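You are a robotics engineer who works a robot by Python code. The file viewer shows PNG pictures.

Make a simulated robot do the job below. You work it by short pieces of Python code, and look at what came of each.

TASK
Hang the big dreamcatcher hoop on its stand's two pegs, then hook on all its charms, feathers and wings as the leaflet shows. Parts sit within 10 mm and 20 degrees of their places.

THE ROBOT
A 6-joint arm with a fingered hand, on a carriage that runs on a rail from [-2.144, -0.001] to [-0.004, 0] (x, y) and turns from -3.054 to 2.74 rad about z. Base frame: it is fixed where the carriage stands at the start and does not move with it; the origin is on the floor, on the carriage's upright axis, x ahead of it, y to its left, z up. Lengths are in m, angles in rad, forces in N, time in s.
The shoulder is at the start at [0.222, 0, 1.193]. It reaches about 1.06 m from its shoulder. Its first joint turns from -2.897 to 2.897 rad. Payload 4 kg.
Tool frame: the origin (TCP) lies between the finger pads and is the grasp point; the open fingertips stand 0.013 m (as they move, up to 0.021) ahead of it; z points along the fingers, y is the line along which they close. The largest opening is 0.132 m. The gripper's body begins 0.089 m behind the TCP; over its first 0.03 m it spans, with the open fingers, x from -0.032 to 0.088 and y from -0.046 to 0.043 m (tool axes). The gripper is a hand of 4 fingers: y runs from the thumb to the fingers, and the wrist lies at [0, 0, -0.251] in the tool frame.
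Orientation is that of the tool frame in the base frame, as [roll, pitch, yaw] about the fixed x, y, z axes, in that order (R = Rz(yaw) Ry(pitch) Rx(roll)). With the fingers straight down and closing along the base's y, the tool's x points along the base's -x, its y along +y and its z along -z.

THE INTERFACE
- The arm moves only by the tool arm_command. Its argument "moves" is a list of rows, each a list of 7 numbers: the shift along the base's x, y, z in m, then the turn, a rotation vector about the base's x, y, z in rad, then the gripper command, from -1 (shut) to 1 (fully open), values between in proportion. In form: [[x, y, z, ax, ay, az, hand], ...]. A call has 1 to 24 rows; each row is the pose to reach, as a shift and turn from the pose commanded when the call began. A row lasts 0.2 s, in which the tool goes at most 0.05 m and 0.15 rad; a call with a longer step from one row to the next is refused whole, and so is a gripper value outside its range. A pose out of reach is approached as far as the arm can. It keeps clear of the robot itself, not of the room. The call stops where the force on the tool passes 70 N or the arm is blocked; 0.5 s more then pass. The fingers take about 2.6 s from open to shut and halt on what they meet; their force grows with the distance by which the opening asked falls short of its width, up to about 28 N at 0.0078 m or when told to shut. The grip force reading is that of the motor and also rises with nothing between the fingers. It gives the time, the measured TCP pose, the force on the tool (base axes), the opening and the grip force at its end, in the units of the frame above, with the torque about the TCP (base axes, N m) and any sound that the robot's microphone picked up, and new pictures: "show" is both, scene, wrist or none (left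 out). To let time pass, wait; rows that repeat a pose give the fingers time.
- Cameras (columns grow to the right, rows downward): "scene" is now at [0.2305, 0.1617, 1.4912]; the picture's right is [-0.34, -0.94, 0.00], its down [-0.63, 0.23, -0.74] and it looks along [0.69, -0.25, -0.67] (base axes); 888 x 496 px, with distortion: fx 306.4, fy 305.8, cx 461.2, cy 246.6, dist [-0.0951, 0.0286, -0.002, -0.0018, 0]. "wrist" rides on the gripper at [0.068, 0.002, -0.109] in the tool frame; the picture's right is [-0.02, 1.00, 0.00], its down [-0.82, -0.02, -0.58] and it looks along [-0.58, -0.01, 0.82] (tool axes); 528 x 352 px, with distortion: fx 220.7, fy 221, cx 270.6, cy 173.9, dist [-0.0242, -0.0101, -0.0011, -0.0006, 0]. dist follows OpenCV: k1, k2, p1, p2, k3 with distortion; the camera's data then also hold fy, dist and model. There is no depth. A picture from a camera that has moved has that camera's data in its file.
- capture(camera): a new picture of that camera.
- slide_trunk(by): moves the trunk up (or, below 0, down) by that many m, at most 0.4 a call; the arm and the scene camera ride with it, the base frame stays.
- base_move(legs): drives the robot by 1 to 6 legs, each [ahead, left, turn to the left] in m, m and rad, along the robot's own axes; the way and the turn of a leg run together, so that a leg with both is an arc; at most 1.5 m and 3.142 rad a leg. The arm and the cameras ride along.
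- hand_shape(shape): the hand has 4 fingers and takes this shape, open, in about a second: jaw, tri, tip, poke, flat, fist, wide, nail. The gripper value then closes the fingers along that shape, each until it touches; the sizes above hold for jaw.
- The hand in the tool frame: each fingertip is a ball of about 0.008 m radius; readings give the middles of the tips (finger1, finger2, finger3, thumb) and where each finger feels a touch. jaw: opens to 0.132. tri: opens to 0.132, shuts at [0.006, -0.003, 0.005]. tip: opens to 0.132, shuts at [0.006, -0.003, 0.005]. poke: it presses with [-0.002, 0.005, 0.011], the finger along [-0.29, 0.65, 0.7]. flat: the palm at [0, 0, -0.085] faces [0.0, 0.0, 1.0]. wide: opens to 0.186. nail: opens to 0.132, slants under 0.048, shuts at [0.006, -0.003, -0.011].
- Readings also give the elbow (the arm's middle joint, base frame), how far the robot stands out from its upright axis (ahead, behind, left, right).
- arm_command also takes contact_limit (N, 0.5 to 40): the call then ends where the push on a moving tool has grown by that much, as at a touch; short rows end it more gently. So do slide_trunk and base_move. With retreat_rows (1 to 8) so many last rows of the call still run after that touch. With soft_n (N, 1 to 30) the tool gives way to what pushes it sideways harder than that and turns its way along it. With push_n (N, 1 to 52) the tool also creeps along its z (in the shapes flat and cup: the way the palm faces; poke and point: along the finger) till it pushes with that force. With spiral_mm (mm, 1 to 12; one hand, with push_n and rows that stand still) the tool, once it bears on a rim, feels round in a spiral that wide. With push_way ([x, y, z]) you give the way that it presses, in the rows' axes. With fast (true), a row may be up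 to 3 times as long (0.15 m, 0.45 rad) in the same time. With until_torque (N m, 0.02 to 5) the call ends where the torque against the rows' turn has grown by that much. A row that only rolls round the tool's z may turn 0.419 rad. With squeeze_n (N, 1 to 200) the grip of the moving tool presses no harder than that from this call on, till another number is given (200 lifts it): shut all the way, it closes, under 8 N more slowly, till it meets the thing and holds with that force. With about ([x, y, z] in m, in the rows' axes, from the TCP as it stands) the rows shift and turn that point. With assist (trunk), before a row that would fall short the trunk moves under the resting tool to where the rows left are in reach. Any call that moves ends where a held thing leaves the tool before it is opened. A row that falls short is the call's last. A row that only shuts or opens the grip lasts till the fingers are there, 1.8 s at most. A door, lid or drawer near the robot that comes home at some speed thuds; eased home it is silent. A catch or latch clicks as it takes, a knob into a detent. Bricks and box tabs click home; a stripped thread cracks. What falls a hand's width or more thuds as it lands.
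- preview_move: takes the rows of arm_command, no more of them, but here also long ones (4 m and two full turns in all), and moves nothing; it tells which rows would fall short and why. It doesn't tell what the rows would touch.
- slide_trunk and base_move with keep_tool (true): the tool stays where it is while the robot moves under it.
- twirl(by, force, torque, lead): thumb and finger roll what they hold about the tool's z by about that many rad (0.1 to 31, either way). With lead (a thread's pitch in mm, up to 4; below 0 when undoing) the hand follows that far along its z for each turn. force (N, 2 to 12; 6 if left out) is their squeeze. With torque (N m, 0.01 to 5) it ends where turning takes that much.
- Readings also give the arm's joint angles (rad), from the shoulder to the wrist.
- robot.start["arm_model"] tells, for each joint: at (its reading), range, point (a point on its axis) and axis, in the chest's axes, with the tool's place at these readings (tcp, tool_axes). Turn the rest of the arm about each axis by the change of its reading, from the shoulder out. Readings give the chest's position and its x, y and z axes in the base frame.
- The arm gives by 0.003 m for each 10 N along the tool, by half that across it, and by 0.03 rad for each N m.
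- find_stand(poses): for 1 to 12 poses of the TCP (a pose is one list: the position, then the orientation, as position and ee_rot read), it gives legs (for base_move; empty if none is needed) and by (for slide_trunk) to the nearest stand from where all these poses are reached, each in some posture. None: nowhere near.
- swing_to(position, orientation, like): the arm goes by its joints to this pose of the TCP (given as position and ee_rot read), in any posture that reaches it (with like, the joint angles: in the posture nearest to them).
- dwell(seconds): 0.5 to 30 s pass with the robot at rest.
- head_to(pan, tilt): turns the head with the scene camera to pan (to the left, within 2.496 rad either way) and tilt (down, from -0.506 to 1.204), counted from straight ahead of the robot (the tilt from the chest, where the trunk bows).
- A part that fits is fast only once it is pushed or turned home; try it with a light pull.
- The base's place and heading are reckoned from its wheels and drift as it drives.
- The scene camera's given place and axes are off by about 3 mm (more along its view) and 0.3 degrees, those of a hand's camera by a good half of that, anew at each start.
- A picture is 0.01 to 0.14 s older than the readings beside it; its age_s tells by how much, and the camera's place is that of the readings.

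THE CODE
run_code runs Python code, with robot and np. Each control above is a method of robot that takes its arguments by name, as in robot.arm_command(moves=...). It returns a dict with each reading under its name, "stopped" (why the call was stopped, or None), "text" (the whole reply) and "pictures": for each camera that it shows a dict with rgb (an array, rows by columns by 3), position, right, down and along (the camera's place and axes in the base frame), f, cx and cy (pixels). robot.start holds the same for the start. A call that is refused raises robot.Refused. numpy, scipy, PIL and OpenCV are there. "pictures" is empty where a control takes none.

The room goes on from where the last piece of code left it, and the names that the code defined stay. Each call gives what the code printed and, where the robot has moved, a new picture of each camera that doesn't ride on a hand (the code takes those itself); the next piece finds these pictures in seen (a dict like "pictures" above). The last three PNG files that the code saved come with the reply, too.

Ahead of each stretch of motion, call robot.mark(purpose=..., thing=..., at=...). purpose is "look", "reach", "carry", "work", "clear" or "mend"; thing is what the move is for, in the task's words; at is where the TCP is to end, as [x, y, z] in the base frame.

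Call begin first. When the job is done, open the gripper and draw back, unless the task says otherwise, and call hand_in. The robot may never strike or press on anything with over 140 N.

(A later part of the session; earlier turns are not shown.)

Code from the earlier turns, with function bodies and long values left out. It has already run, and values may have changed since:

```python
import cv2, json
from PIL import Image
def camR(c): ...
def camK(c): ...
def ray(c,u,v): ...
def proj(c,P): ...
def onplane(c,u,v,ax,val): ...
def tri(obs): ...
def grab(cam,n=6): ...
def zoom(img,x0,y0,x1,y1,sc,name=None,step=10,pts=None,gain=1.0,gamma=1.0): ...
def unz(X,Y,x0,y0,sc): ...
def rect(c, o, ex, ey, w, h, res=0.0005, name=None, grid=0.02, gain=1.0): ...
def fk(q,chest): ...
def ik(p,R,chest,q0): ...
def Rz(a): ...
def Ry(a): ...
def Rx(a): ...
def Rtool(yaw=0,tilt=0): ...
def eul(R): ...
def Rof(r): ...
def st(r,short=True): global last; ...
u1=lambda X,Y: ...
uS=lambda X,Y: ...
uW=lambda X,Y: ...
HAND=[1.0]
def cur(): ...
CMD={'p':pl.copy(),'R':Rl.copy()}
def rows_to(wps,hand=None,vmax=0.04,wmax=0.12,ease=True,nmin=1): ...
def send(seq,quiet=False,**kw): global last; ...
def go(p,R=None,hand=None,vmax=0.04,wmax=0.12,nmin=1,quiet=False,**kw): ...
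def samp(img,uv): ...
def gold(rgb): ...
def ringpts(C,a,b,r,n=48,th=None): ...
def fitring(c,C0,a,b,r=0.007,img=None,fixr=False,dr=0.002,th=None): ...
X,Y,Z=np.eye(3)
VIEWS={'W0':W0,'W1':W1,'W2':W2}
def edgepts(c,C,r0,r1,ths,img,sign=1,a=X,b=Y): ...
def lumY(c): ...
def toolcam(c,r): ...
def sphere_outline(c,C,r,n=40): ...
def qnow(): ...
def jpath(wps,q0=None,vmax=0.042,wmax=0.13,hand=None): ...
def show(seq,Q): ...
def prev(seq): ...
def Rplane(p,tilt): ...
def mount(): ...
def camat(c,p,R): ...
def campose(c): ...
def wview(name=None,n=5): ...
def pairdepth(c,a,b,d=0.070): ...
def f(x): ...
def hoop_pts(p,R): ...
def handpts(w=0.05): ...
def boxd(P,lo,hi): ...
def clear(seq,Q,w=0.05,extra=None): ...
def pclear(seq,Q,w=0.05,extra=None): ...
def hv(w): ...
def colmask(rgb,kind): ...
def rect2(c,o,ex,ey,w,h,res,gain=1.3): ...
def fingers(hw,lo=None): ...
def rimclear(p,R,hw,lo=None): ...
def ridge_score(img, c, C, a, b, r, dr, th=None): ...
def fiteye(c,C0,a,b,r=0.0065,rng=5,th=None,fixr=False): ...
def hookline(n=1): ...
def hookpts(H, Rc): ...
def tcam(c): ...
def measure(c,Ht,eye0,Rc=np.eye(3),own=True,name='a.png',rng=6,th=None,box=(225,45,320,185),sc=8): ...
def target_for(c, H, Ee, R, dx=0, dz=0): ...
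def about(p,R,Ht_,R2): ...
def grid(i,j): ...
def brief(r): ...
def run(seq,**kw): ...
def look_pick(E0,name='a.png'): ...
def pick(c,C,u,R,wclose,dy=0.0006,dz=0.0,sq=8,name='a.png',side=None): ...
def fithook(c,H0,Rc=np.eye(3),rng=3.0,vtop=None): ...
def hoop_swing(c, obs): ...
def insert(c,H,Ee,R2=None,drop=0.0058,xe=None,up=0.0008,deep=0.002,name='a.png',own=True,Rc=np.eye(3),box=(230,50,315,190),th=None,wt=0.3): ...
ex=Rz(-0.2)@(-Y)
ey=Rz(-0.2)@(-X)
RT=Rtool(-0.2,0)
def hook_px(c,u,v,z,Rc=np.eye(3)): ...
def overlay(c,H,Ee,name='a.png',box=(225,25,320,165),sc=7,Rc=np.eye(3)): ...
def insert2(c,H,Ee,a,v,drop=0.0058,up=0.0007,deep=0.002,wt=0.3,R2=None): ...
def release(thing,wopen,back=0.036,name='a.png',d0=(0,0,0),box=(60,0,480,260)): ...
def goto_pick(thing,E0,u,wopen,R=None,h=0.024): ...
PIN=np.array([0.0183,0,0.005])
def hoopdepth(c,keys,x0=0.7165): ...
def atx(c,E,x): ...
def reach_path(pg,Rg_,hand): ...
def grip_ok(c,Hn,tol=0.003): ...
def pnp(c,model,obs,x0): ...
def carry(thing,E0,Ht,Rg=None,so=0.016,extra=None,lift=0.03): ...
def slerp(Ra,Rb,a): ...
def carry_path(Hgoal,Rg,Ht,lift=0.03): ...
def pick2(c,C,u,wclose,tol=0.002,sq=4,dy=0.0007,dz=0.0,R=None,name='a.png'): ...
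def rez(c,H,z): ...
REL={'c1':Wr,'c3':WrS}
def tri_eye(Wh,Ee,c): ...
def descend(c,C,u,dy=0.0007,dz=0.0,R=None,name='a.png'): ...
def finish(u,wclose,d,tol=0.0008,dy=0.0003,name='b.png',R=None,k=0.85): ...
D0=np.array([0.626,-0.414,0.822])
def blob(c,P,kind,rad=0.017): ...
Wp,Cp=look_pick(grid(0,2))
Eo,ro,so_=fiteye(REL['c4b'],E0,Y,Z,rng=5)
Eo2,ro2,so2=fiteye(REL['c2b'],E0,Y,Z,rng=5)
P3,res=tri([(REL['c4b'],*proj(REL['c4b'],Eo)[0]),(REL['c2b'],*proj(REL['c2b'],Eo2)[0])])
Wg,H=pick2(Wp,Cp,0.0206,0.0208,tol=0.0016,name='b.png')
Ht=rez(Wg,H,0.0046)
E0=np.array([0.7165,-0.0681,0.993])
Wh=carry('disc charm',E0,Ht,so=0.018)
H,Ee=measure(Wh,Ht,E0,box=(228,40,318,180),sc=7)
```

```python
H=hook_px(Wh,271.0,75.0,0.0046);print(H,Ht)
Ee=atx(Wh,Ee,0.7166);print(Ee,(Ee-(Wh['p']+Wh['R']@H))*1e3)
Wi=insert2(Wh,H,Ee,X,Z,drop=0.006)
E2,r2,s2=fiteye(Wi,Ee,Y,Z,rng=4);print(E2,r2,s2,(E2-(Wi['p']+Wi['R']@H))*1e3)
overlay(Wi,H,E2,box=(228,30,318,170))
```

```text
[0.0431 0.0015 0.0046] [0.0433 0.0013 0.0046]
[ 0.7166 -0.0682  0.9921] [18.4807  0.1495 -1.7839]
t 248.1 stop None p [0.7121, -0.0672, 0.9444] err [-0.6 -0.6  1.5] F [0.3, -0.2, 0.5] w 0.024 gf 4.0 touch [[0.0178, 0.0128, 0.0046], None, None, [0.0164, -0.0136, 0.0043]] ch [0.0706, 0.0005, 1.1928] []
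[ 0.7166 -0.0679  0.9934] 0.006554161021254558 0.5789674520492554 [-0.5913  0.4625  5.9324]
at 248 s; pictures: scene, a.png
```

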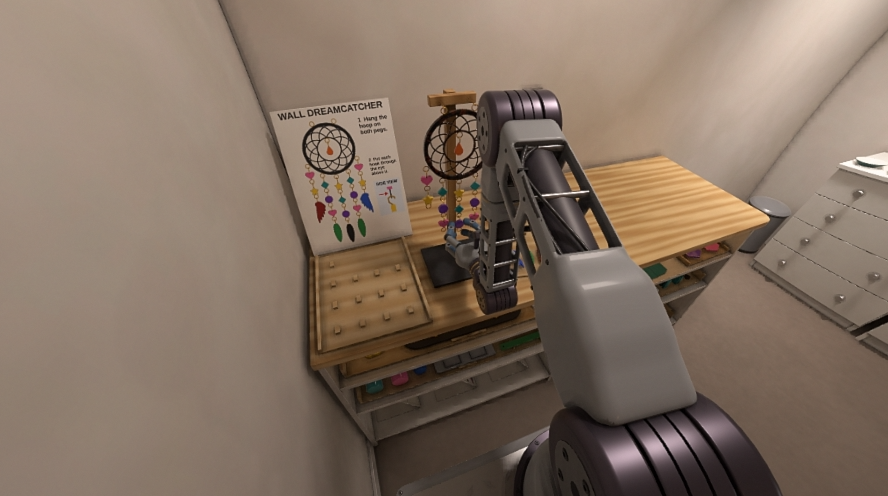

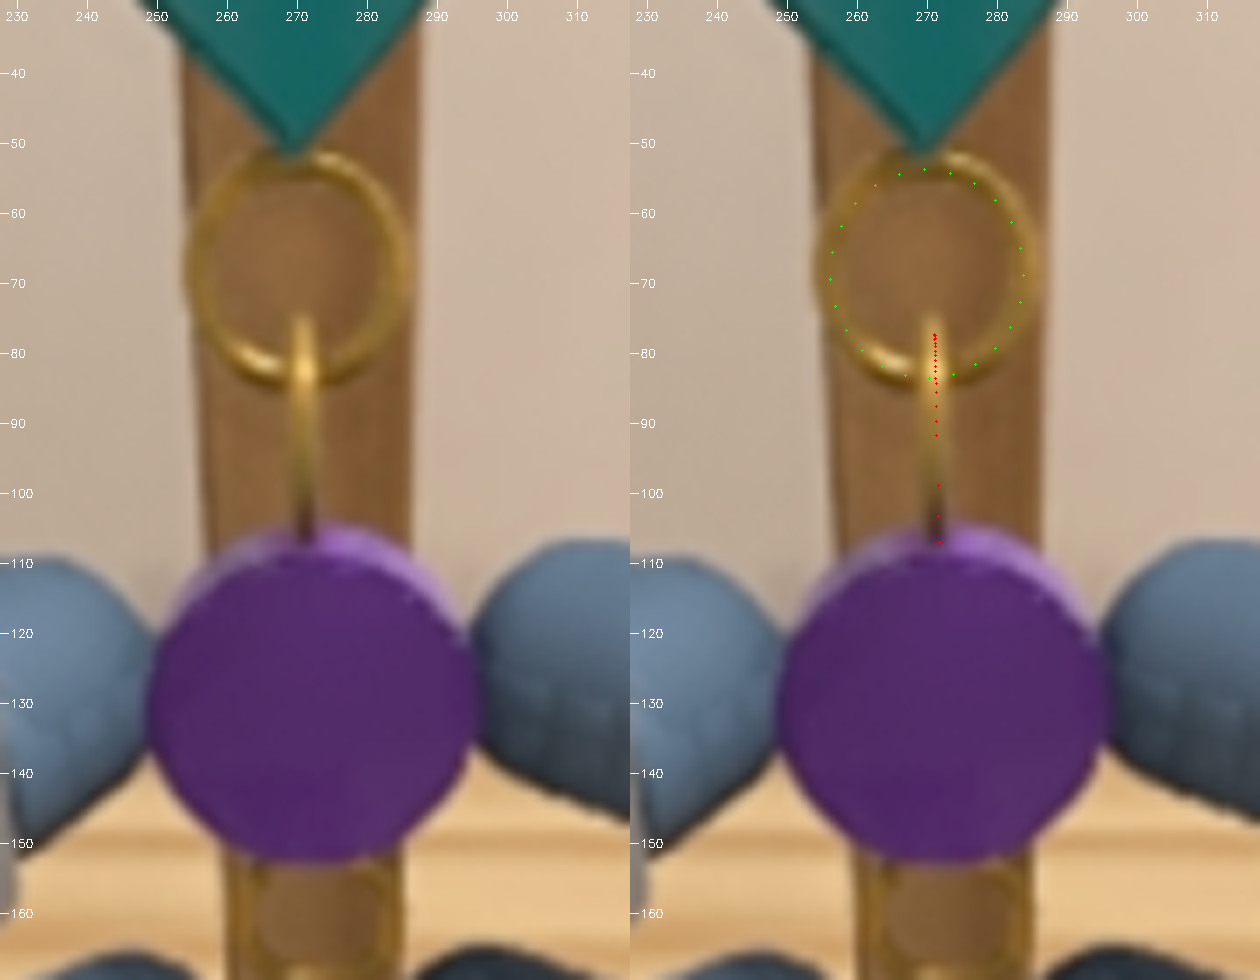

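```python
Wr=release('disc charm',0.031,name='b.png',d0=(0,0,-0.4));REL['c3c']=Wr
print(last.get('touch'))
```

```text
t 250.6 stop None p [0.6766, -0.0661, 0.9427] err [-0.1  0.5  0.2] F [0.3, -0.5, -0.6] w 0.0319 gf 0.0 touch None ch [0.0705, 0.0005, 1.1928] []
None
at 251 s; pictures: scene, b.png
```

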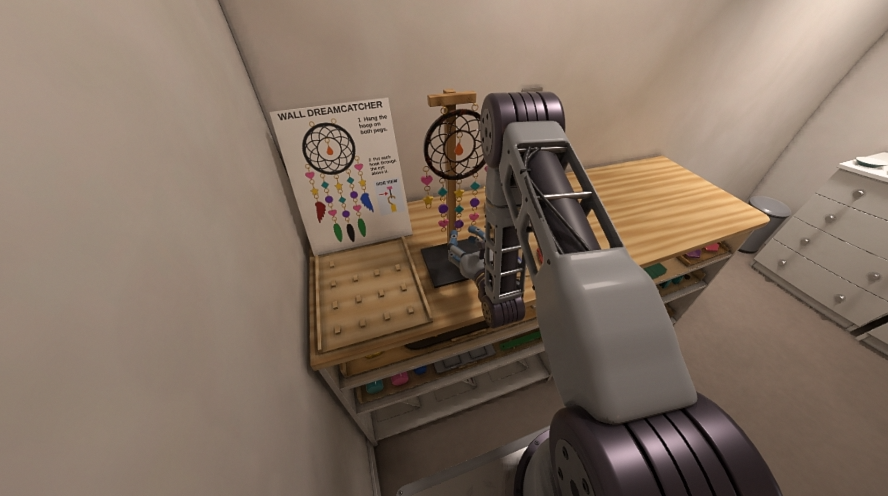

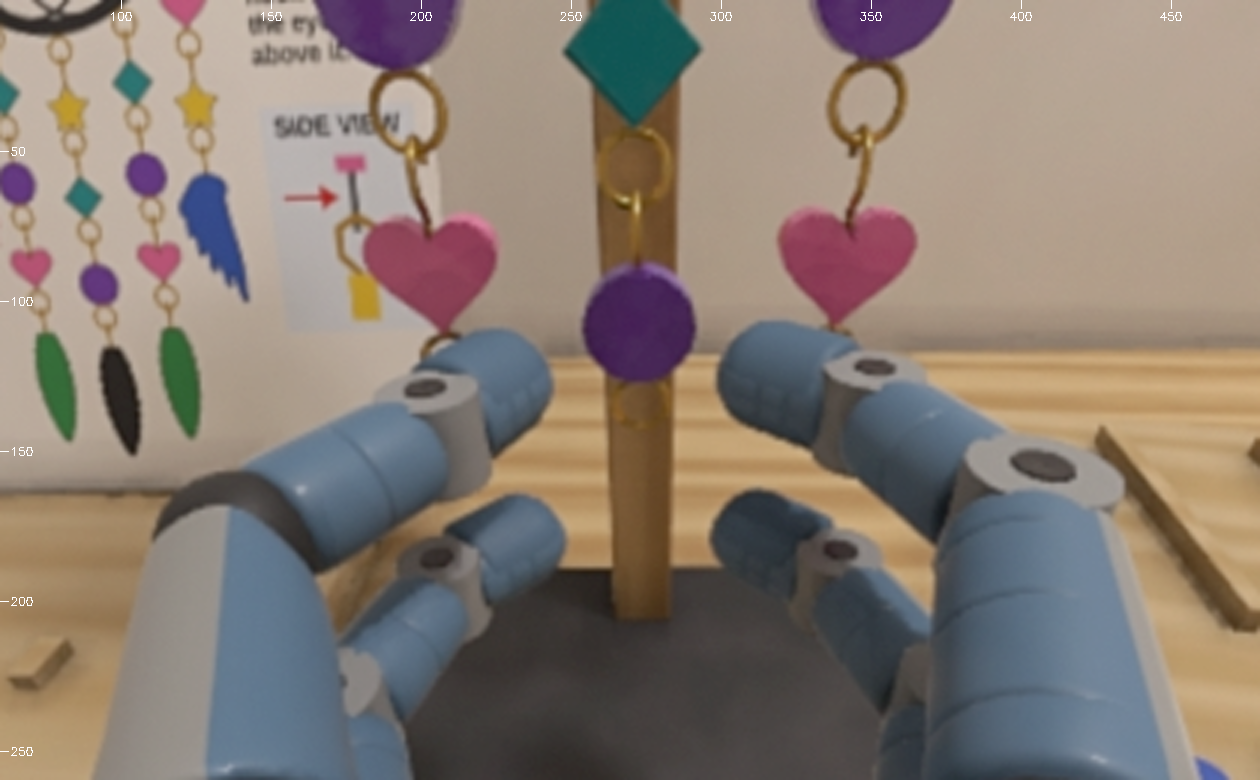

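```python
def tp(s,t,z=0.822): 
    p=D0+s*ex+t*ey;p[2]=z;return p
def trayview(c,s0,name='a.png',w=0.14,h=0.11,t0=-0.06,z=0.822,res=0.0001,gain=1.2):
    im=rect2(c,tp(s0-w/2,t0,z),ex,ey,w,h,res,gain)
    for k in np.arange(0,w+1e-9,0.01): cv2.putText(im,'%d'%round((k-w/2)*1e3),(int(k/res)+2,24),0,0.45,(255,255,255),1)
    for k in np.arange(0.01,h,0.01): cv2.putText(im,'%d'%round((k+t0)*1e3),(12,int(k/res)+4),0,0.45,(255,255,255),1)
    if name: Image.fromarray(im).save(name)
    return im
goto_pick('green feather',tp(-0.1335,-0.0209,0.821),0.0,0.023,R=RT,h=0.028)
Wp=wview('Wg1',8);print((Wp['p']-Wp['p_cmd'])*1e3,last['fingertips'])
_=trayview(Wp,-0.1335,w=0.15)
Image.fromarray(cv2.resize(Wp['rgb'],None,fx=2.5,fy=2.5,interpolation=cv2.INTER_CUBIC)).save('b.png')
```

```text
17 every row is in reach fi {'dream': 17, 'table': 14}
t 254.5 stop None p [0.6543, -0.2833, 0.8535] err [-0.8  0.4 -0.5] F [0.8, -0.4, 0.5] w 0.0242 gf 0.1 touch None ch [0.0704, 0.0005, 1.1929] []
[-0.777  -0.3406 -0.1662] [[0.0174, 0.02, 0.0055], [-0.0185, 0.0185, 0.0059], [-0.0179, -0.0181, 0.0054], [0.0181, -0.0205, 0.0045]]
at 254 s; pictures: scene, a.png, b.png
```

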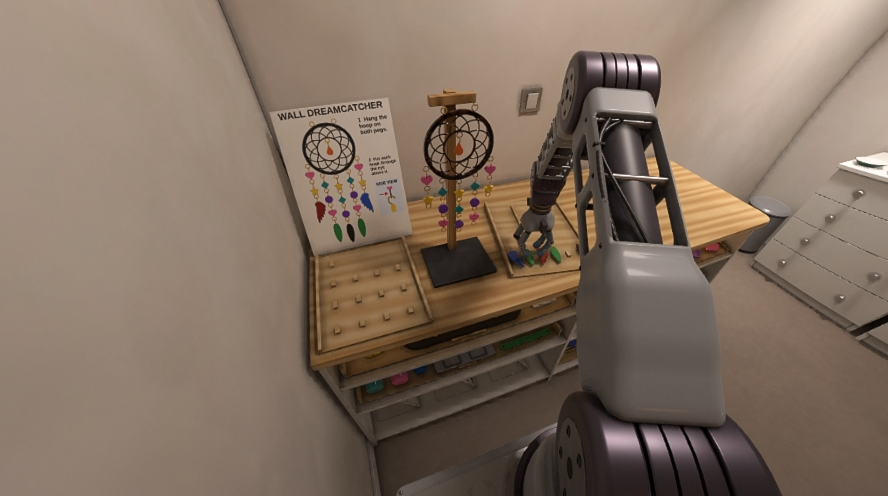

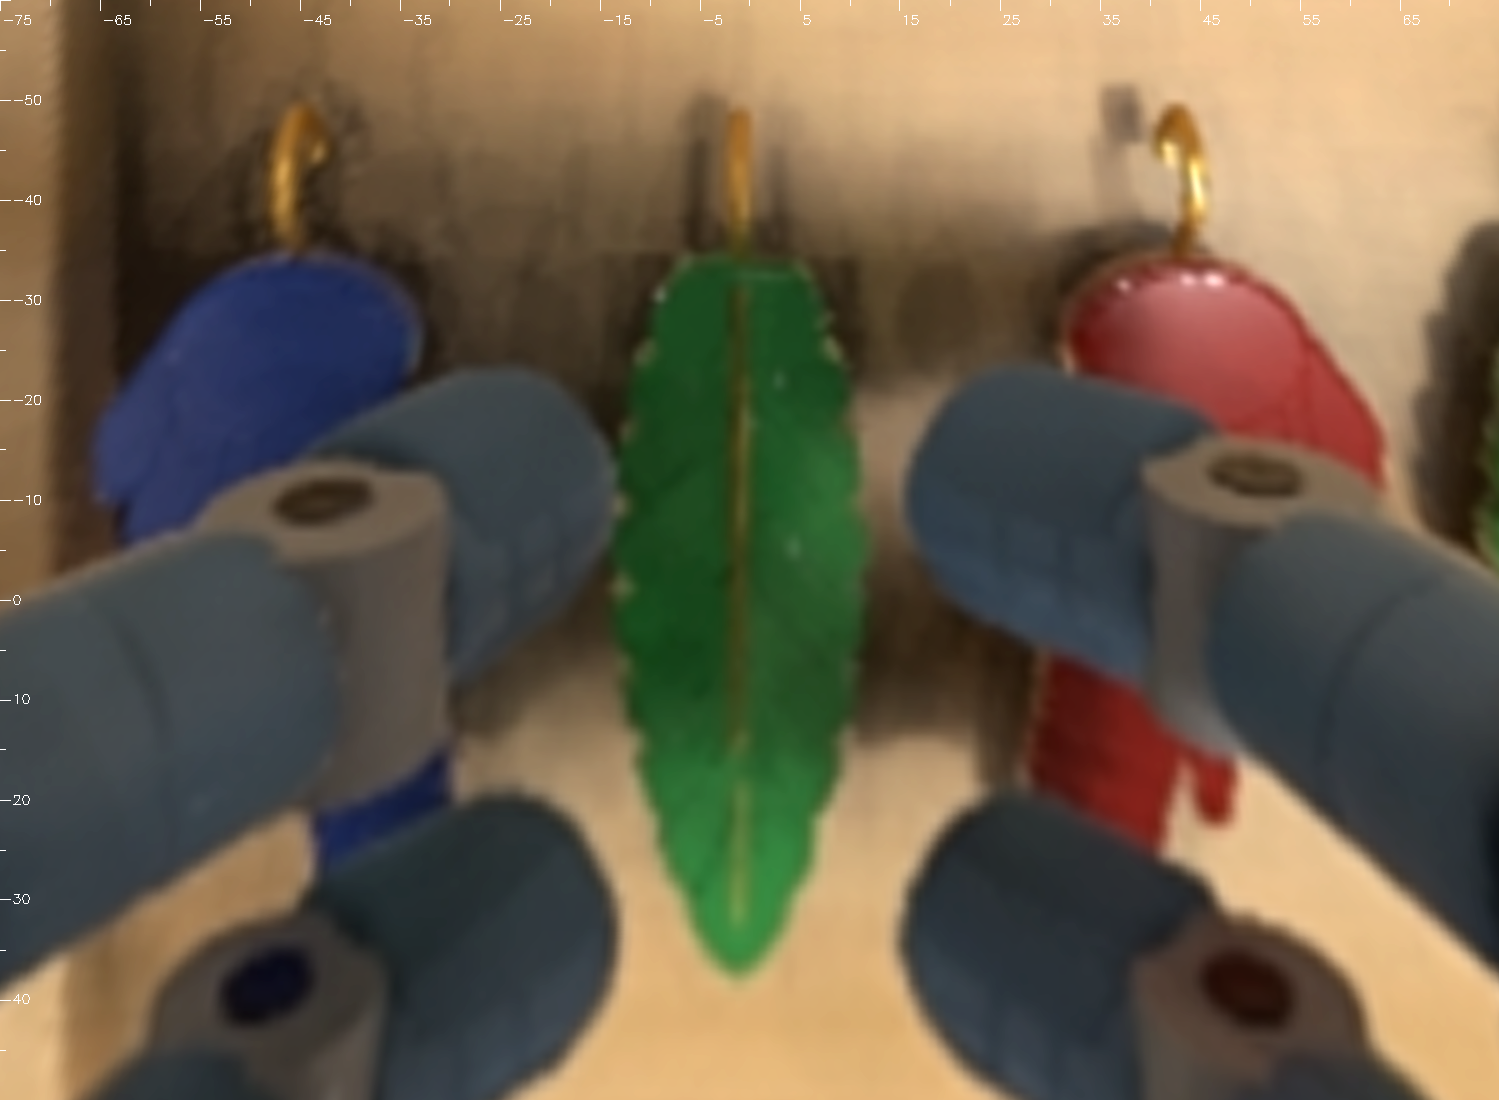

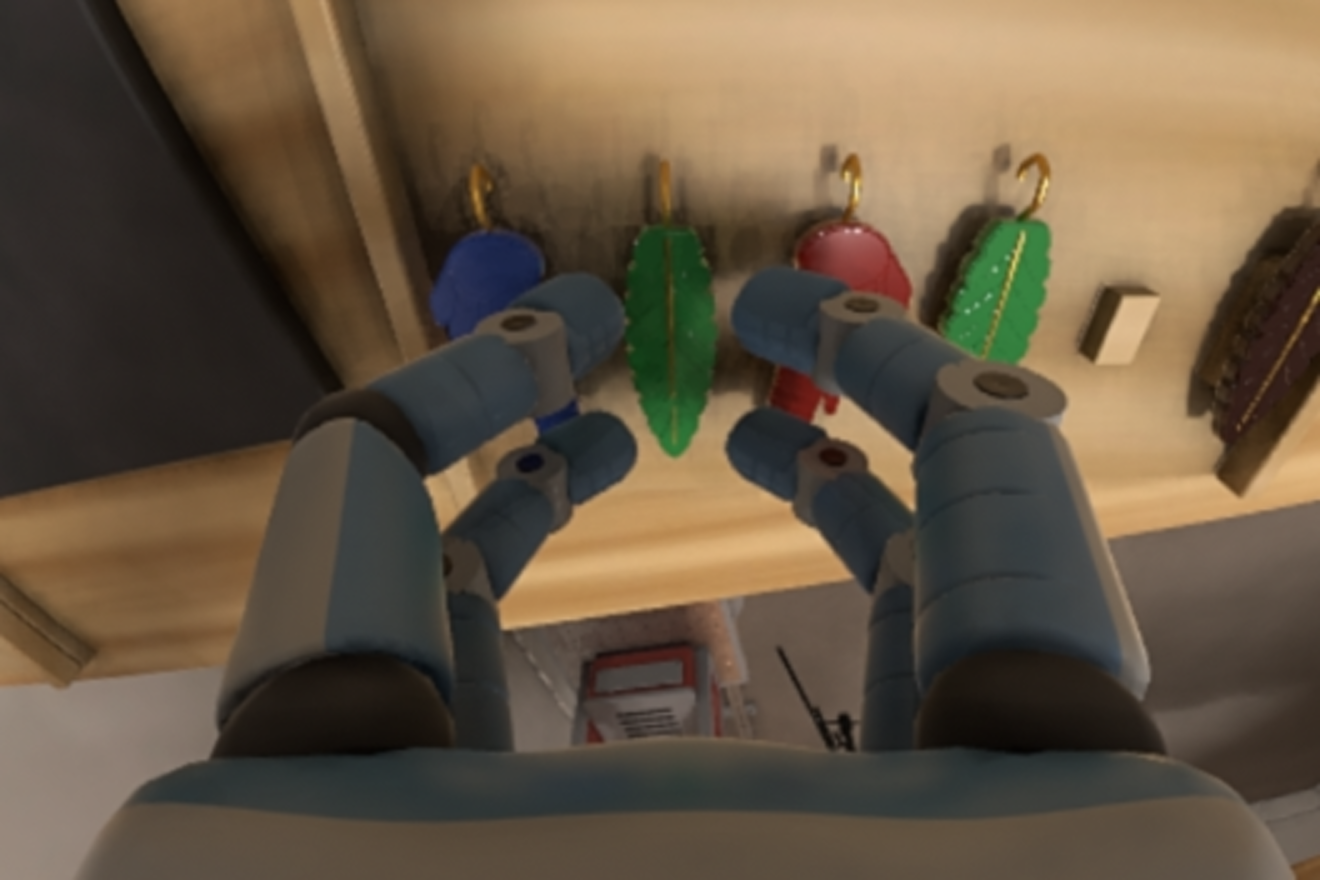

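```python
Wd=VIEWS['Wd']
a=zoom(Wp['rgb'],165,50,345,200,7,None,10,gamma=0.75);Image.fromarray(a).save('a.png')
b=zoom(Wd['rgb'],0,15,180,200,7,None,10,gamma=0.75);Image.fromarray(b).save('b.png')
c_=zoom(Wp['rgb'],360,50,528,210,7,None,10,gamma=0.75);Image.fromarray(c_).save('c.png')
```

```text
at 254 s; pictures: a.png, b.png, c.png
```

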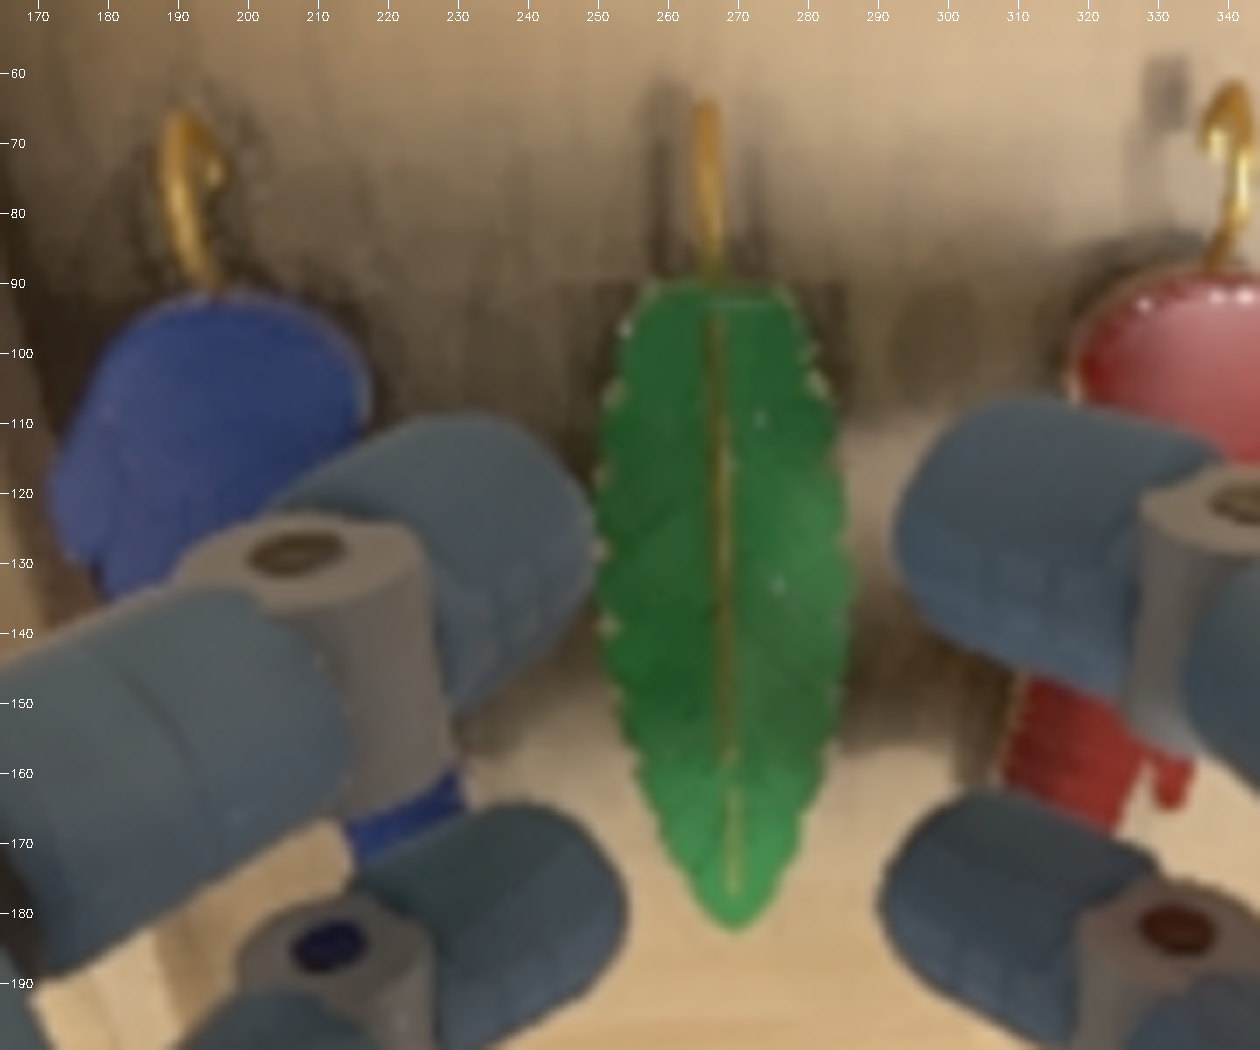

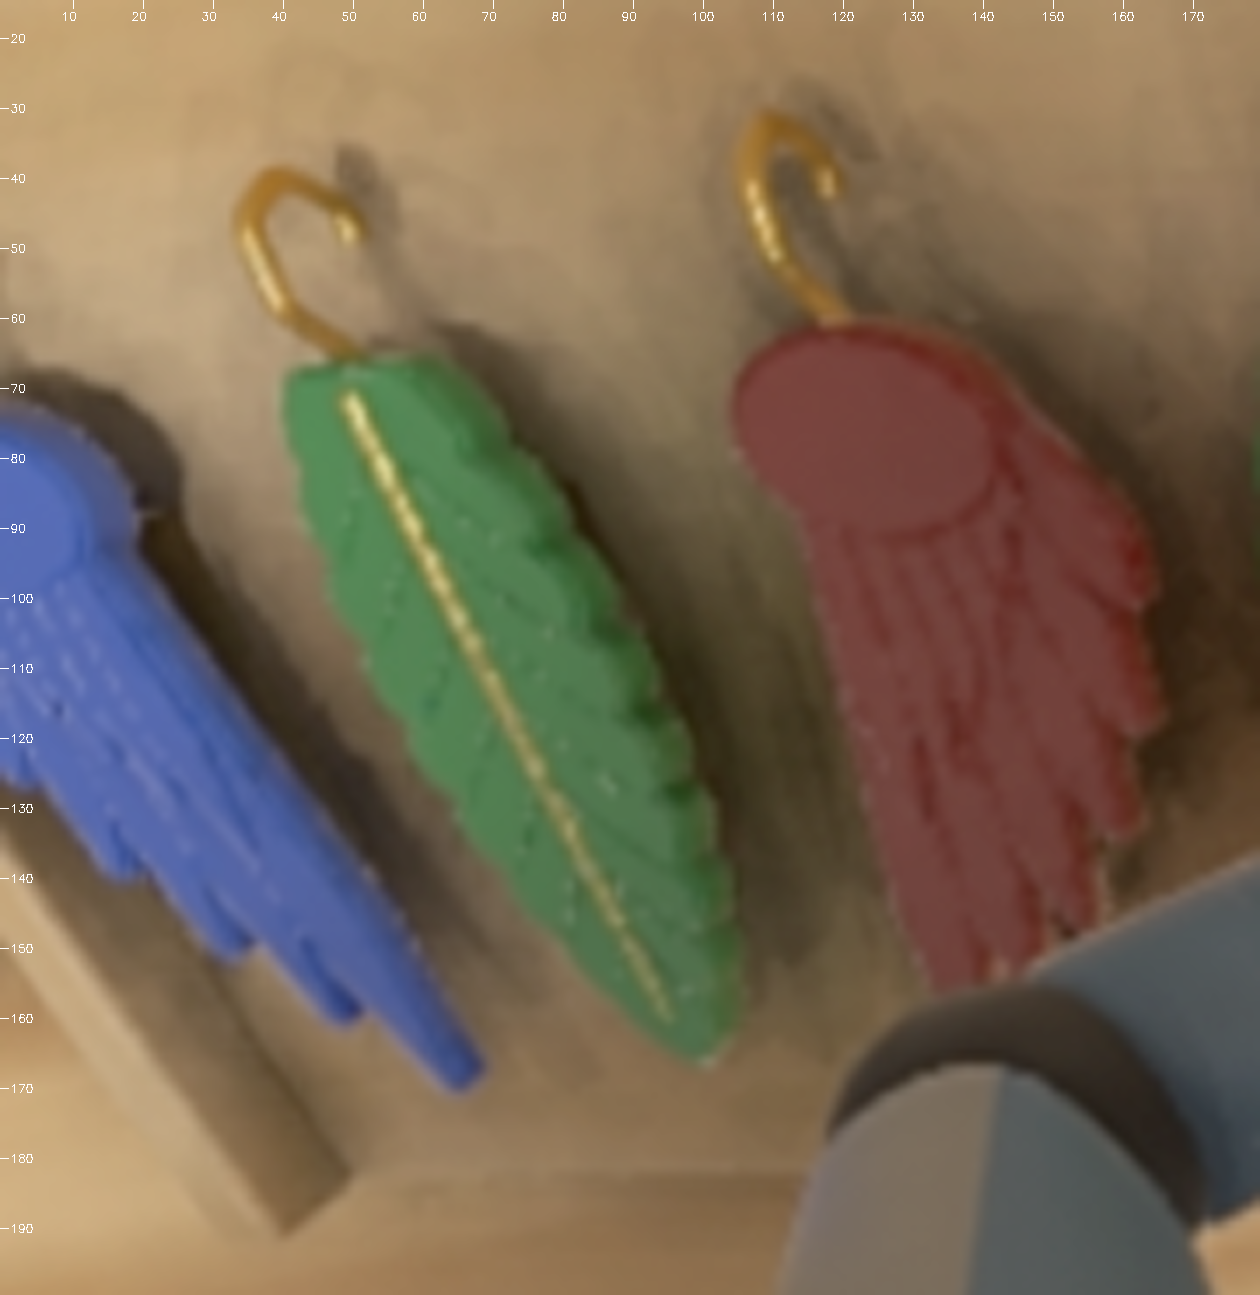

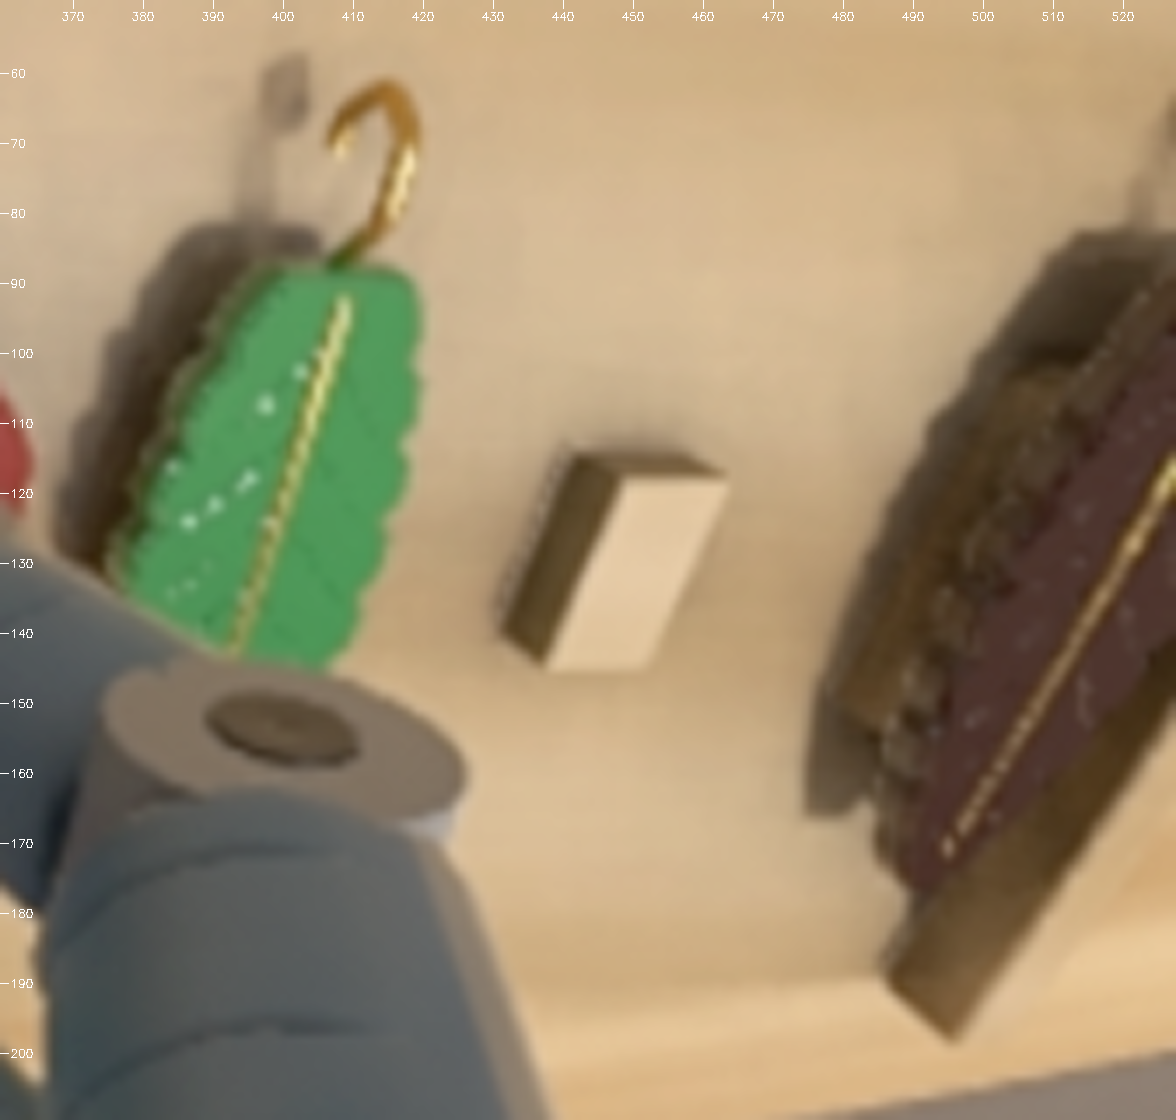

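```python
def st_(P): d=P-D0;return np.array([d@ex*1e3,d@ey*1e3,P[2]*1e3]).round(1)
for n,a,b in [('quill top L',(266.5,93.5),(49.3,70.5)),('quill end L',(269.4,177),(95.2,160.3)),('quill top R',(408.7,91.8),(194.8,62.5)),('hook top L',(265.3,65.3),(39.5,40.2)),('hook top red',(341,62.8),(110,32)),('red step3 tip',(331.5,165),(153,148.5))]:
    P,res=tri([(Wp,*a),(Wd,*b)]);print(n,st_(P),np.round(res,1).tolist())
def vert(c,bot,top,zf):
    B=onplane(c,*bot,2,zf);best=min((np.linalg.norm(proj(c,B+[0,0,h])[0]-top),h) for h in np.arange(0,0.03,0.0001));return st_(B),round(best[1]*1e3,1),round(best[0],2)
for zf in(0.806,0.8075,0.809):
    print(zf,'rail L',vert(Wd,(50,183),(40.6,191.2),zf),'rail R',vert(Wp,(486.2,190),(496,198.8),zf),'block',vert(Wp,(441.3,114.2),(448.8,117.8),zf),vert(Wp,(431,140),(437.8,145.2),zf))
print([st_(onplane(Wp,*q,2,0.8165)) for q in [(448.8,117.8),(463.8,117.4),(437.8,145.2),(452.3,145)]])
A=rect2(Wp,tp(-0.02,-0.06,0.8215),ex,ey,0.11,0.13,0.00015,1.3);B=rect2(Wd,tp(-0.02,-0.06,0.8215),ex,ey,0.11,0.13,0.00015,1.3)
Image.fromarray(np.hstack([A,B])).save('a.png')
A=rect2(Wp,tp(-0.23,-0.06,0.8215),ex,ey,0.11,0.13,0.00015,1.5);B=rect2(Wd,tp(-0.23,-0.06,0.8215),ex,ey,0.11,0.13,0.00015,1.5)
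Image.fromarray(np.hstack([A,B])).save('b.png')
```

```text
quill top L [-134.6  -31.9  820.8] [[0.0, -0.0], [0.0, 0.0]]
quill end L [-134.7   32.2  821.3] [[0.0, -0.4], [-0.0, 0.4]]
quill top R [-44.3 -31.4 820.5] [[0.2, -0.6], [0.0, 0.7]]
hook top L [-134.7  -48.1  818.1] [[0.1, -0.7], [0.1, 0.7]]
hook top red [-89.5 -48.6 818.3] [[0.2, -0.9], [0.1, 1.0]]
red step3 tip [-86.6  23.1 820.8] [[-0.0, 0.3], [0.0, -0.3]]
0.806 rail L (array([-205.2,   63.7,  806. ]), np.float64(11.4), np.float64(0.49)) rail R (array([ 72.1,  65.2, 806. ]), np.float64(12.4), np.float64(0.31)) block (array([ -5.1, -10.4, 806. ]), np.float64(8.3), np.float64(0.66)) (array([ -4.8,  10.9, 806. ]), np.float64(8.9), np.float64(0.07))
0.8075 rail L (array([-203.2,   62.5,  807.5]), np.float64(11.3), np.float64(0.49)) rail R (array([ 70.1,  63.9, 807.5]), np.float64(12.3), np.float64(0.31)) block (array([ -6.3, -11. , 807.5]), np.float64(8.2), np.float64(0.66)) (array([ -6. ,  10.2, 807.5]), np.float64(8.8), np.float64(0.07))
0.809 rail L (array([-201.2,   61.4,  809. ]), np.float64(11.1), np.float64(0.49)) rail R (array([ 68.2,  62.6, 809. ]), np.float64(12.2), np.float64(0.31)) block (array([ -7.5, -11.5, 809. ]), np.float64(8.1), np.float64(0.66)) (array([ -7.2,   9.4, 809. ]), np.float64(8.7), np.float64(0.07))
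[array([ -6.9, -11.7, 816.5]), array([  4.2, -11.9, 816.5]), array([ -6.2,  10. , 816.5]), array([  5.4,  10.1, 816.5])]
at 254 s; pictures: a.png, b.png
```

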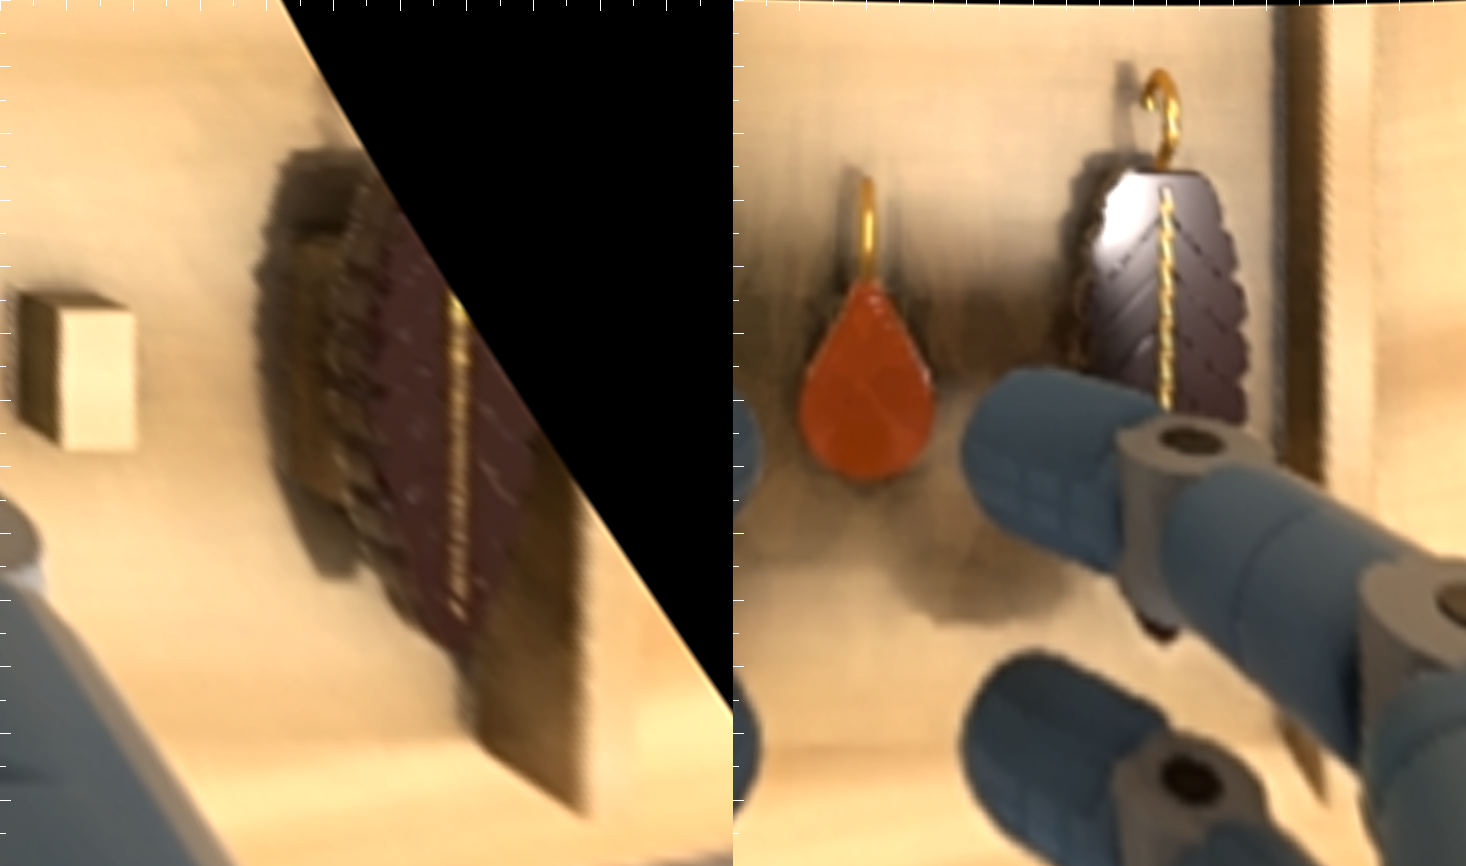

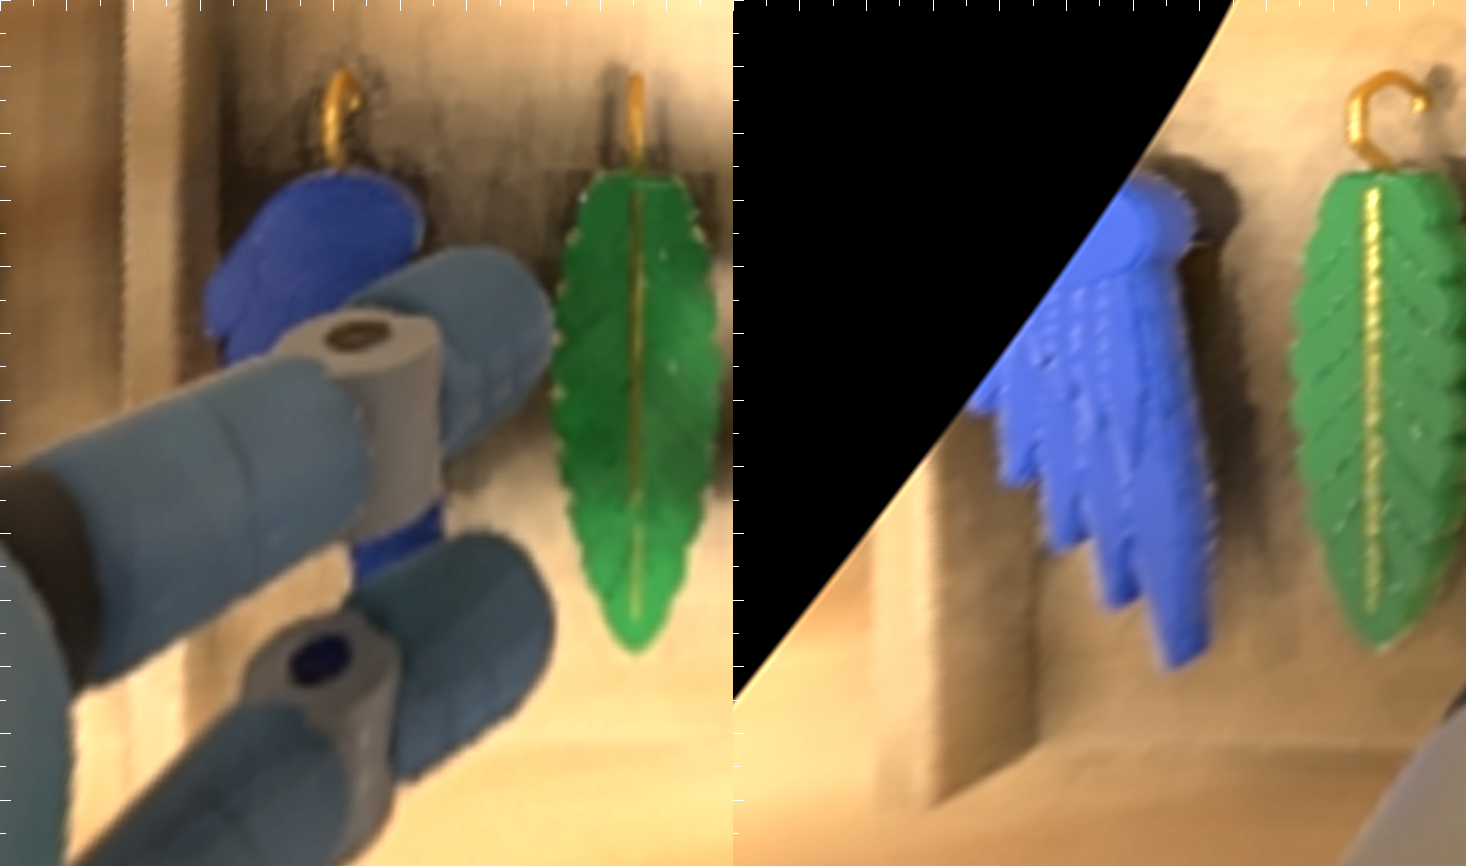

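```python
def toolview(c,z,name='a.png',x0=0.055,h=0.095,w=0.10,res=0.0001,gain=1.25,marks=True):
    T=tcam(c);im=rect2(T,np.array([x0,-w/2,z]),Y,-X,w,h,res,gain)
    for k in np.arange(0,w+1e-9,0.01): cv2.putText(im,'%d'%round((k-w/2)*1e3),(int(k/res)+2,24),0,0.45,(255,255,255),1)
    for k in np.arange(0.005,h,0.01): cv2.putText(im,'%d'%round((x0-k)*1e3),(12,int(k/res)+4),0,0.45,(255,255,255),1)
    if marks:
        for f in c['read']['fingertips']: cv2.circle(im,(int((f[1]+w/2)/res),int((x0-f[0])/res)),int(0.008/res),(255,0,0),1)
    if name: Image.fromarray(im).save(name)
    return im
pin=tp(-0.1346,-0.0203,0.8257)-0.0005*RT[:,1]
p1=pin-RT@PIN-0.3*(Wp['p']-Wp['p_cmd'])
seq=rows_to([(p1,RT)],vmax=0.011);seq=seq[:-1]+[(p1+[0,0,0.0015],RT,HAND[0]),(p1,RT,HAND[0])]
run(seq);Wq=wview(None,8);print(Wq['p'],(Wq['p']-Wq['p_cmd'])*1e3)
_=toolview(Wq,Wq['p'][2]-0.8207)
```

```text
t 255.6 stop None p [0.6547, -0.2823, 0.8323] err [-0.3 -0.4  1.6] F [-0.5, 0.0, -1.5] w 0.0242 gf 0.1 touch None ch [0.0706, 0.0004, 1.1928] []
[ 0.6549 -0.2818  0.8314] [-0.1469  0.0411  0.6918]
at 256 s; pictures: scene, a.png
```

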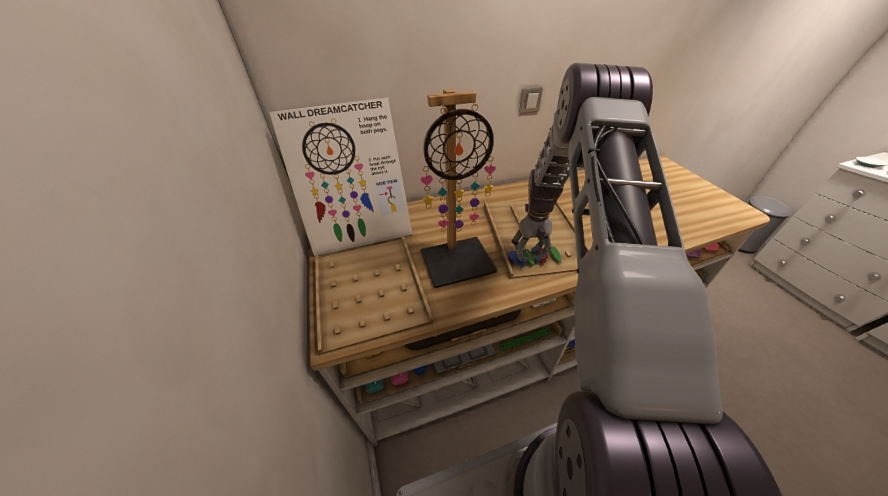

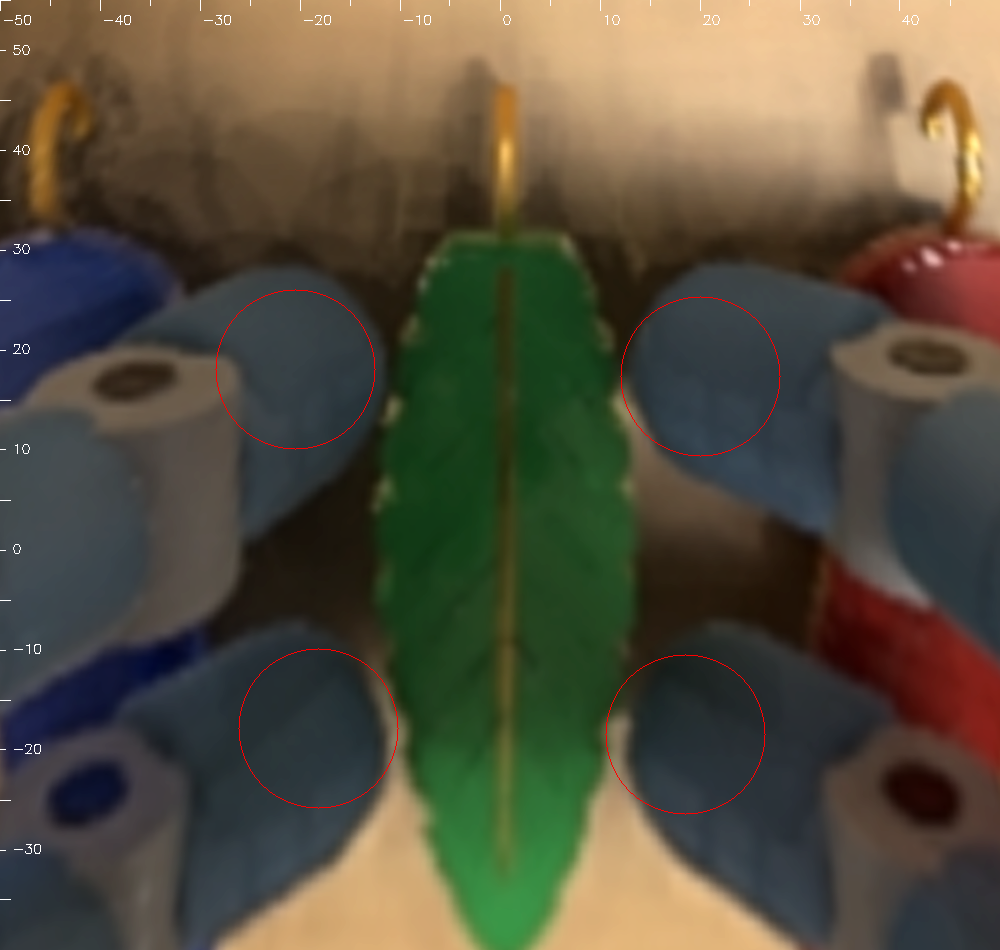

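```python
p2=CMD['p']+[0,0,-0.0057]-0.0002*RT[:,1];h0=HAND[0]
run([((CMD['p']+p2)/2,RT,h0),(p2,RT,h0),(p2,RT,h0)])
Wq2=wview(None,4);a=toolview(Wq2,Wq2['p'][2]-0.8207,None,w=0.08);print(Wq2['p'])
r=run([(p2,RT,hv(0.016))]*3,squeeze_n=5);print(r['fingertips'])
Wg=wview(None,6);b=toolview(Wg,Wg['p'][2]-0.8207,None,w=0.08)
Image.fromarray(np.hstack([a,b])).save('a.png')
```

```text
t 256.3 stop None p [0.657, -0.2817, 0.8253] err [ 1.9 -0.   0.3] F [0.9, -0.3, 0.7] w 0.0242 gf 0.1 touch None ch [0.0706, 0.0005, 1.1928] []
[ 0.6567 -0.2814  0.8259]
t 257.5 stop None p [0.6568, -0.2816, 0.8251] err [1.7 0.1 0.1] F [0.2, -0.3, 0.8] w 0.0211 gf 4.5 touch [[0.0173, 0.0106, 0.0051], [-0.0188, 0.01, 0.0054], [-0.0166, -0.0117, 0.0062], [0.0172, -0.0112, 0.0039]] ch [0.0705, 0.0005, 1.1928] []
[[0.0177, 0.0164, 0.0051], [-0.0185, 0.0156, 0.0049], [-0.0185, -0.0166, 0.0053], [0.0187, -0.0171, 0.0035]]
at 258 s; pictures: scene, a.png
```

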